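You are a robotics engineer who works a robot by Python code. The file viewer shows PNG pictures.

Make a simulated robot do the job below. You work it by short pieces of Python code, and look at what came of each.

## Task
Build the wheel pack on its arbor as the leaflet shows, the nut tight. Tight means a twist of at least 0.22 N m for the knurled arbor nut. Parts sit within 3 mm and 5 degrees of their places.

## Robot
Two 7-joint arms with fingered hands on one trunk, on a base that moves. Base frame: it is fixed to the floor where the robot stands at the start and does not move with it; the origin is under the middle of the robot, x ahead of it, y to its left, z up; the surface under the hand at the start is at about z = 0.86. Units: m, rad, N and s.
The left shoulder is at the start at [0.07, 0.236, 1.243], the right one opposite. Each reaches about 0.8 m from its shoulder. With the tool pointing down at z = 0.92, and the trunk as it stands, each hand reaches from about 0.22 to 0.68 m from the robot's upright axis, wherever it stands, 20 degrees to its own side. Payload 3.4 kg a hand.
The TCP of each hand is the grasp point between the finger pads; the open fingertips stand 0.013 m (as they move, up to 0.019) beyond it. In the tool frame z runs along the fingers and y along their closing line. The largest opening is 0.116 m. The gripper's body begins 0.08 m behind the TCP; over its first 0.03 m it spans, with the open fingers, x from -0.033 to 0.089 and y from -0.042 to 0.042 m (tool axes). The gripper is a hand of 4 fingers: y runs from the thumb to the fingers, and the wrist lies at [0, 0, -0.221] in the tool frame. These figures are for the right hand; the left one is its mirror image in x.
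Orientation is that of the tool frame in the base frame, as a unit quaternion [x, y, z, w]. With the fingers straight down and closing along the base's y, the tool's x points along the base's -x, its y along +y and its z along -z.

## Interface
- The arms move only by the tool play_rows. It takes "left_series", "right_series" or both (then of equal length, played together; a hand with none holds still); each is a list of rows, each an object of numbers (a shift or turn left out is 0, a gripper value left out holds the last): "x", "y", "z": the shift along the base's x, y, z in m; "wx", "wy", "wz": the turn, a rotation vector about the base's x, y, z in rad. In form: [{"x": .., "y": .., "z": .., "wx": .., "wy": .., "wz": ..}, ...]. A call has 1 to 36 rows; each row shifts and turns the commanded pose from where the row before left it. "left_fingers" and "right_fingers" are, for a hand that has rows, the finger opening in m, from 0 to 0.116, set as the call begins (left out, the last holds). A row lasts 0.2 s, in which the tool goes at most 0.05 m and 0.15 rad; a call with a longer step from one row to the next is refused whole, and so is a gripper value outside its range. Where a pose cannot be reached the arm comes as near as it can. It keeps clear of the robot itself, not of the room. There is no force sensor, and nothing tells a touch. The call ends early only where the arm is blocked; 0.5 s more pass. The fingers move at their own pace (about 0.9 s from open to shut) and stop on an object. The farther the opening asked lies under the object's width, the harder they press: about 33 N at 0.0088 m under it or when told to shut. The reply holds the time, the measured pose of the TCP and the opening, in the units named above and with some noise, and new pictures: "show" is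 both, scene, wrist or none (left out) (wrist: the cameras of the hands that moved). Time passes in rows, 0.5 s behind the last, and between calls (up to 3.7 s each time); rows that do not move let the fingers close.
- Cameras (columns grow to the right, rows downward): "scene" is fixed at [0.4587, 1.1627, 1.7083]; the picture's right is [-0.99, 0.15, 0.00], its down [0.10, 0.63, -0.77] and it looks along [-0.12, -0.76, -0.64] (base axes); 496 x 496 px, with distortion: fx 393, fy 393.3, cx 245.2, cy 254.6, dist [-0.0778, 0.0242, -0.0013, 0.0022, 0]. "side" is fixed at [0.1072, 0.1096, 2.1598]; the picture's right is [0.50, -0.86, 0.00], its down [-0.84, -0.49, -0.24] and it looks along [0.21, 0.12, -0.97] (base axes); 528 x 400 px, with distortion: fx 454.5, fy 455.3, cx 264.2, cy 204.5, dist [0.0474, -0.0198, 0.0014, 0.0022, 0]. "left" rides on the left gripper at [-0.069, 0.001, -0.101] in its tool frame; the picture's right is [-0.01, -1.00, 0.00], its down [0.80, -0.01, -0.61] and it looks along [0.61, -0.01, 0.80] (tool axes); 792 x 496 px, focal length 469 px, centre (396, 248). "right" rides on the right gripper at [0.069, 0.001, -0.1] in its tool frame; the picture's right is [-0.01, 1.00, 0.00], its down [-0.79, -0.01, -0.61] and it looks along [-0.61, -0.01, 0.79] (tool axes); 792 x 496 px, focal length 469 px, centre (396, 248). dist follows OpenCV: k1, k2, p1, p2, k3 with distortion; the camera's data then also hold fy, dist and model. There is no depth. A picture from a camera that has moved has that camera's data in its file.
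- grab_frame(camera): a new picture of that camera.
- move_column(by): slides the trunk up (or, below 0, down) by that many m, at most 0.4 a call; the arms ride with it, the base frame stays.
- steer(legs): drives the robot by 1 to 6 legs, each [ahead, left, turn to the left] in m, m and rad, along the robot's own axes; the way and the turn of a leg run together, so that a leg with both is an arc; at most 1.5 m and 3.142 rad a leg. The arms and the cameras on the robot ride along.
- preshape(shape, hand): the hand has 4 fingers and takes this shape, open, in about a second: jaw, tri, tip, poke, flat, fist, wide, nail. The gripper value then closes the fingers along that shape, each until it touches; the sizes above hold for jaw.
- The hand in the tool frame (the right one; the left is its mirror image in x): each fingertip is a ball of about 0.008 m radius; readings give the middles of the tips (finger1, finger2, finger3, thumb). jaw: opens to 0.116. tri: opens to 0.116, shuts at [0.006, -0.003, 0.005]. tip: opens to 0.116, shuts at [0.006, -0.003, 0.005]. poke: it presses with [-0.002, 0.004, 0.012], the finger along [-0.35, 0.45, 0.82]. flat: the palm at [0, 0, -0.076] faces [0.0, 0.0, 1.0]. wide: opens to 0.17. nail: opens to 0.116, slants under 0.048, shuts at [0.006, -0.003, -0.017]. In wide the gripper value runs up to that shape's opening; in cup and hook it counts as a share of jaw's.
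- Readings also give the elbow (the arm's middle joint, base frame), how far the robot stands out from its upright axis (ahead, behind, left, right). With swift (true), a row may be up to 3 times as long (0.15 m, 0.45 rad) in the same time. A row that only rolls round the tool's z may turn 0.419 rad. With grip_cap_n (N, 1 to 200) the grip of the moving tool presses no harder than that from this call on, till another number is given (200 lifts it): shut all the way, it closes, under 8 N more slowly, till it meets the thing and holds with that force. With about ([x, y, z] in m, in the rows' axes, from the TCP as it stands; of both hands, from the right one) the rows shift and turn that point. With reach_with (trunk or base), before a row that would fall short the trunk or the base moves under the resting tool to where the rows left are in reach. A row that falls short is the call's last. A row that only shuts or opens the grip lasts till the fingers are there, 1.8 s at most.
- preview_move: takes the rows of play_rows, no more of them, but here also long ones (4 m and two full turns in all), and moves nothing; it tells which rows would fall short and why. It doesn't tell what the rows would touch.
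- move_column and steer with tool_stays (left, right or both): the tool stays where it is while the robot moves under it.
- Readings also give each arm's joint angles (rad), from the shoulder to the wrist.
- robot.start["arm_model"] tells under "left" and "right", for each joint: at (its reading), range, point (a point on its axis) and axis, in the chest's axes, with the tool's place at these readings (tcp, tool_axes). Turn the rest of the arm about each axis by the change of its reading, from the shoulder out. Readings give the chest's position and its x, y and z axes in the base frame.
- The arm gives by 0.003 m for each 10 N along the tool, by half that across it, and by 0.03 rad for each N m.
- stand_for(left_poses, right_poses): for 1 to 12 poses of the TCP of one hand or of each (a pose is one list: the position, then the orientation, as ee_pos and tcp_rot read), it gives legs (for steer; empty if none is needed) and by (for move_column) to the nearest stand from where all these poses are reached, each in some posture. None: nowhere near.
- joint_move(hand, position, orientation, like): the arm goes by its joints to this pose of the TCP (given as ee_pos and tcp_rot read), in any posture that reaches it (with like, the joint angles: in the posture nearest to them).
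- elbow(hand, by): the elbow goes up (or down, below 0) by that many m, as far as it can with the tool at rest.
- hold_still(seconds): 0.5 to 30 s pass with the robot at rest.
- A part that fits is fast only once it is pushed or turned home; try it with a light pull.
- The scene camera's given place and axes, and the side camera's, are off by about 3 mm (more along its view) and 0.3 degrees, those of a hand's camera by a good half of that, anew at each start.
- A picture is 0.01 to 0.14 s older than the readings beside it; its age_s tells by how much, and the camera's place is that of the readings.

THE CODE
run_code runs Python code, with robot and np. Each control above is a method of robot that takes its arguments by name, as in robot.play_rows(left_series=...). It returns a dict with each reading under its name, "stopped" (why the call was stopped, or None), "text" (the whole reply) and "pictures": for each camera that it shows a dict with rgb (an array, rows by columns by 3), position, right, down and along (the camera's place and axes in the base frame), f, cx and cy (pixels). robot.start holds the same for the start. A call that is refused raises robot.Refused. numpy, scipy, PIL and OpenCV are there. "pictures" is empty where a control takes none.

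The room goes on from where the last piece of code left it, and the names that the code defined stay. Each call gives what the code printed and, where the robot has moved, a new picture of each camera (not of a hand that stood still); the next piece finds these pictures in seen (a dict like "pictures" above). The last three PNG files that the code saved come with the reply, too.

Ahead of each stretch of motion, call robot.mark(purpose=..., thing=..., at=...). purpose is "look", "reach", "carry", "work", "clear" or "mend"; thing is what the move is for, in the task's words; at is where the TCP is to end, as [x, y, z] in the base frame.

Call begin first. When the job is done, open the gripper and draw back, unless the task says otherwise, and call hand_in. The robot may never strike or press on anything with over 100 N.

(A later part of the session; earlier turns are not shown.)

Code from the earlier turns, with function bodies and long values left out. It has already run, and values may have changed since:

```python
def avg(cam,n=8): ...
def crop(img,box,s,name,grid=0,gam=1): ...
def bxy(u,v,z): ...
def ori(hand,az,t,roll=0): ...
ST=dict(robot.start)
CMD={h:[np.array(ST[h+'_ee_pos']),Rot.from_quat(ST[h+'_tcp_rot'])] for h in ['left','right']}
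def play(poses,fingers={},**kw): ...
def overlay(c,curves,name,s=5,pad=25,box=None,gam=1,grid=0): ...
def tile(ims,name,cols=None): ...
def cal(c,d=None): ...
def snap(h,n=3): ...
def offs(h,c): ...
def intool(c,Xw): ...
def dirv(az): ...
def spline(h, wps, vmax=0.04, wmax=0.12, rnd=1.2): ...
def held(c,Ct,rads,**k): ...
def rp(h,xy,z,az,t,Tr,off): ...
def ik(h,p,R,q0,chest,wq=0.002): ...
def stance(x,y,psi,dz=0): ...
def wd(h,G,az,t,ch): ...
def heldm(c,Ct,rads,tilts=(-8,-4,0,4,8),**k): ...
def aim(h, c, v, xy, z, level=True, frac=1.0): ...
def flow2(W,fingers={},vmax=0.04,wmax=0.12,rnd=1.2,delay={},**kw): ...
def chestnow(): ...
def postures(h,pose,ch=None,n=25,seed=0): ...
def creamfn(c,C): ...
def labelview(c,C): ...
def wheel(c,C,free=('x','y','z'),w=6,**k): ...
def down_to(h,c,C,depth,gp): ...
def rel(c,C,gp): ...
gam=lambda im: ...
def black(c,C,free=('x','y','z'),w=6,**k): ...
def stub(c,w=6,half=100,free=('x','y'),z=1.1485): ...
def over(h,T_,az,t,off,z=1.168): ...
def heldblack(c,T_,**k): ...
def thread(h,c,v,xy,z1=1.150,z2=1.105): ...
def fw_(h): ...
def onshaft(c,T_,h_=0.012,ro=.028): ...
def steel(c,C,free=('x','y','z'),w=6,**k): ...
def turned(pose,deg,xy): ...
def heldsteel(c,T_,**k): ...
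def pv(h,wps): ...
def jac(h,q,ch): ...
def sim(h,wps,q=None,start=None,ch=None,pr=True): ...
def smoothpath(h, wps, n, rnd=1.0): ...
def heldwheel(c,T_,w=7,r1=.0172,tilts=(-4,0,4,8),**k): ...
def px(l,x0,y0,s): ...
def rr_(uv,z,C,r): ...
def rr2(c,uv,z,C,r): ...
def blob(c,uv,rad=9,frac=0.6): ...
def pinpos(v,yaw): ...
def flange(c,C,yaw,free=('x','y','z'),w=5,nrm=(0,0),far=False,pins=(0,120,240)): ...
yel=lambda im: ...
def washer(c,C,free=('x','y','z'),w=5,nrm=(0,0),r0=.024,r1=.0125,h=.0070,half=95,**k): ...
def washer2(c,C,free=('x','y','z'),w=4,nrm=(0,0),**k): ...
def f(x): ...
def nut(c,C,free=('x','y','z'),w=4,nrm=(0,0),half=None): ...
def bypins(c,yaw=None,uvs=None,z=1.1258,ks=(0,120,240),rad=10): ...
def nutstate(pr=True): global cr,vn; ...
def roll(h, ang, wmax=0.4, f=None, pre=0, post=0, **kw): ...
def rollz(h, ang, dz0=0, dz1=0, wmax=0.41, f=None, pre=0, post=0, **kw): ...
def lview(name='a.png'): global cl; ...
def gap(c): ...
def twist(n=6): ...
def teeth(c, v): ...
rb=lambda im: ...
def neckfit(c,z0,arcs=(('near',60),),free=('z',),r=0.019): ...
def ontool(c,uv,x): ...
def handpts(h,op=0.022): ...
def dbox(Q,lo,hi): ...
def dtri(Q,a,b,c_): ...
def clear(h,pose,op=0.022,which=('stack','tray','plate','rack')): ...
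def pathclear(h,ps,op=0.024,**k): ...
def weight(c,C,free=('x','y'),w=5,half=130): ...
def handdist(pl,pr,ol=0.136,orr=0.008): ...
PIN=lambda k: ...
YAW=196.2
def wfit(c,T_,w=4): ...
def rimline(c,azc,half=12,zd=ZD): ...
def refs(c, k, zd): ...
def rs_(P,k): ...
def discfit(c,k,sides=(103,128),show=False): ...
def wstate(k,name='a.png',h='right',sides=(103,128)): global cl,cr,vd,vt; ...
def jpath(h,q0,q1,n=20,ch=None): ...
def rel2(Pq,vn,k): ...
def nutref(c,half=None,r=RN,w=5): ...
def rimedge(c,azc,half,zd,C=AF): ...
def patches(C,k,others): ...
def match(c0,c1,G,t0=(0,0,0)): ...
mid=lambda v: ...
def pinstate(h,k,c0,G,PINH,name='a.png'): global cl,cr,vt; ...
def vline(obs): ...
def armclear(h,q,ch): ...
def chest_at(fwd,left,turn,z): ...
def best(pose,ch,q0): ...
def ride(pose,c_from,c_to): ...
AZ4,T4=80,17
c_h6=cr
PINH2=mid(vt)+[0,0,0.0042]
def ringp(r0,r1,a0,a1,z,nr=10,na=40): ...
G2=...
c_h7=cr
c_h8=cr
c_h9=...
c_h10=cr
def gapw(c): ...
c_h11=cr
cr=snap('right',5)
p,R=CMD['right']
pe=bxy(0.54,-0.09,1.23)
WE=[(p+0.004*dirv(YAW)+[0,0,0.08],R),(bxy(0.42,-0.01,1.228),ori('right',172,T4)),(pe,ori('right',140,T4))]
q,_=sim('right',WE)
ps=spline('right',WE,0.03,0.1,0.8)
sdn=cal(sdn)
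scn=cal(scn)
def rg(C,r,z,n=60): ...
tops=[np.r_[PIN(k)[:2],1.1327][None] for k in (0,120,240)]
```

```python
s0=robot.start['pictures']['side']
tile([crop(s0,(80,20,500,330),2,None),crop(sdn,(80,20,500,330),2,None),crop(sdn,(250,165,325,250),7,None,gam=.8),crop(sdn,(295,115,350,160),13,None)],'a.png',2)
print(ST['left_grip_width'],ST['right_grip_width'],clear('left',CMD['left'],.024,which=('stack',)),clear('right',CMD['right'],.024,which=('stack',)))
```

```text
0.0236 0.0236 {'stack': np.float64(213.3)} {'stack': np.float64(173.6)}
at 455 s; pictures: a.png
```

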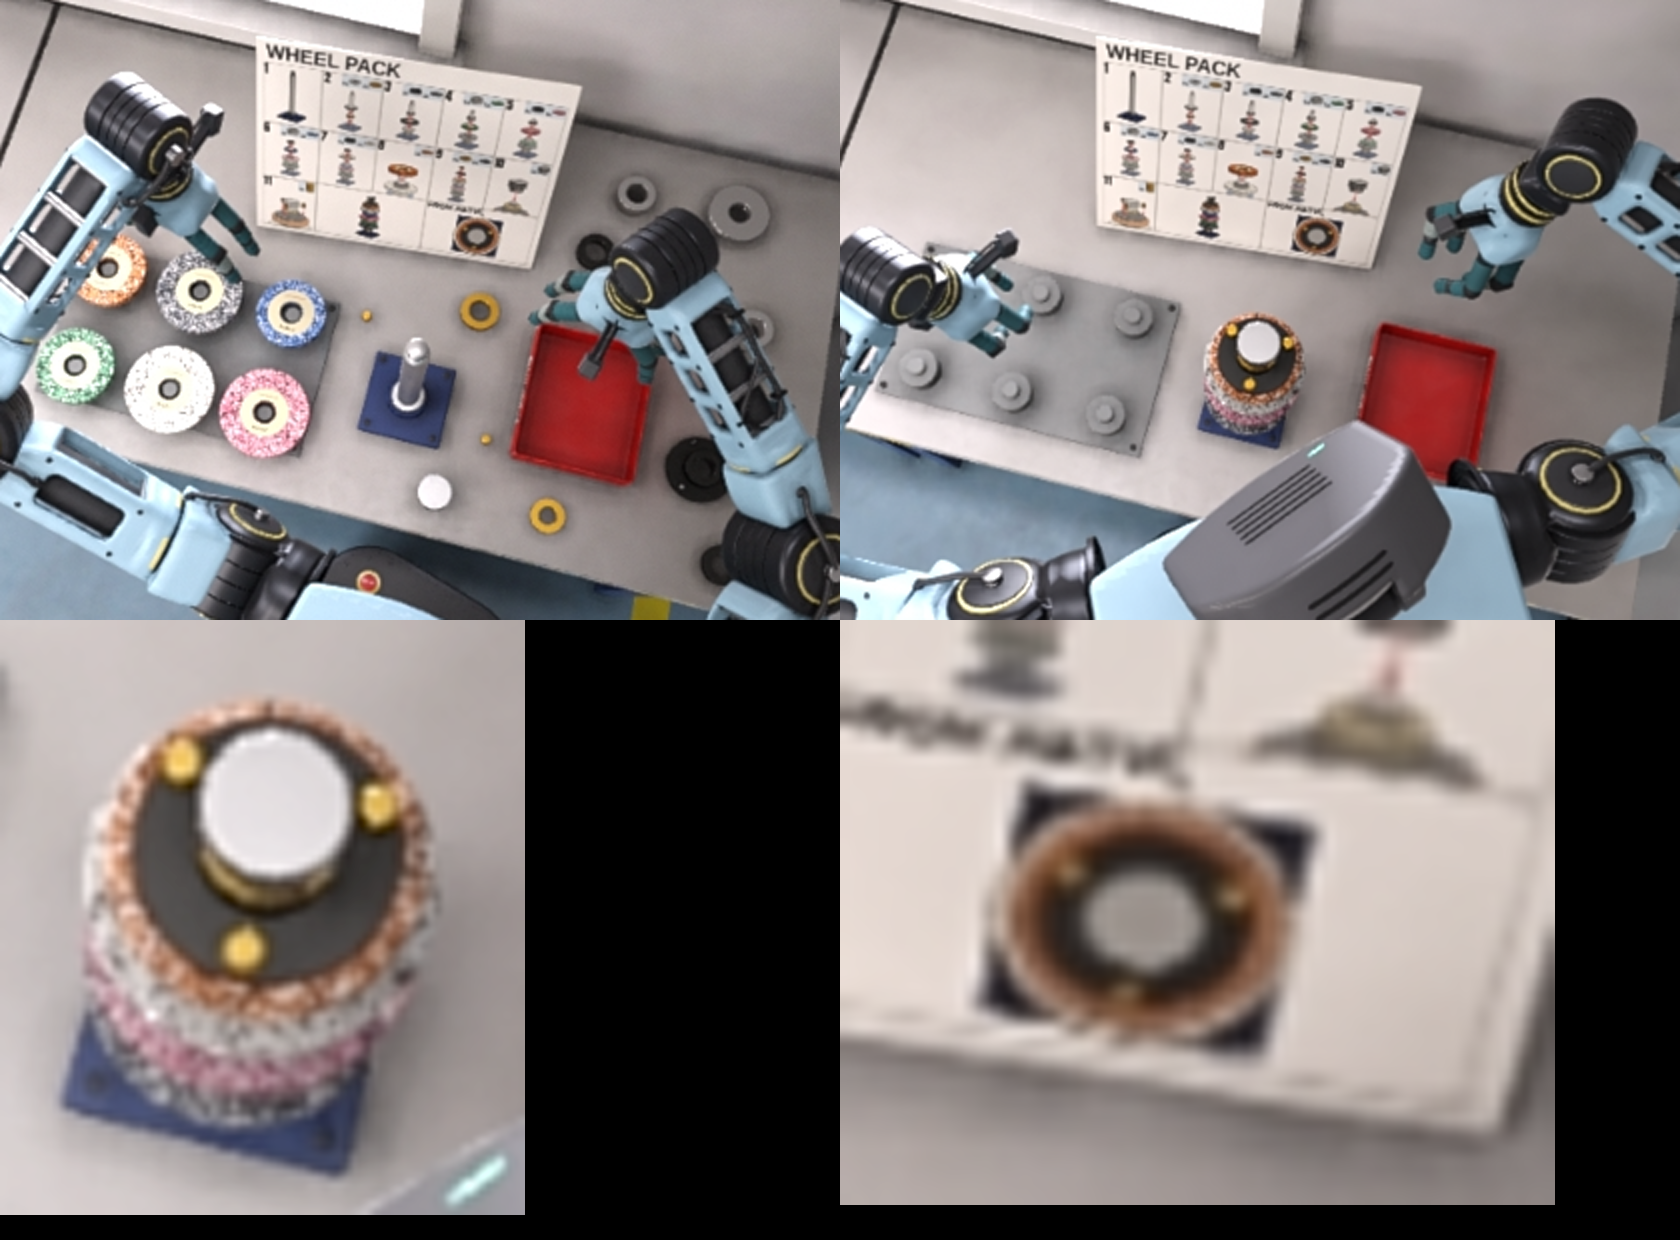

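Request:
hand_in()

```text
Handed in.
```

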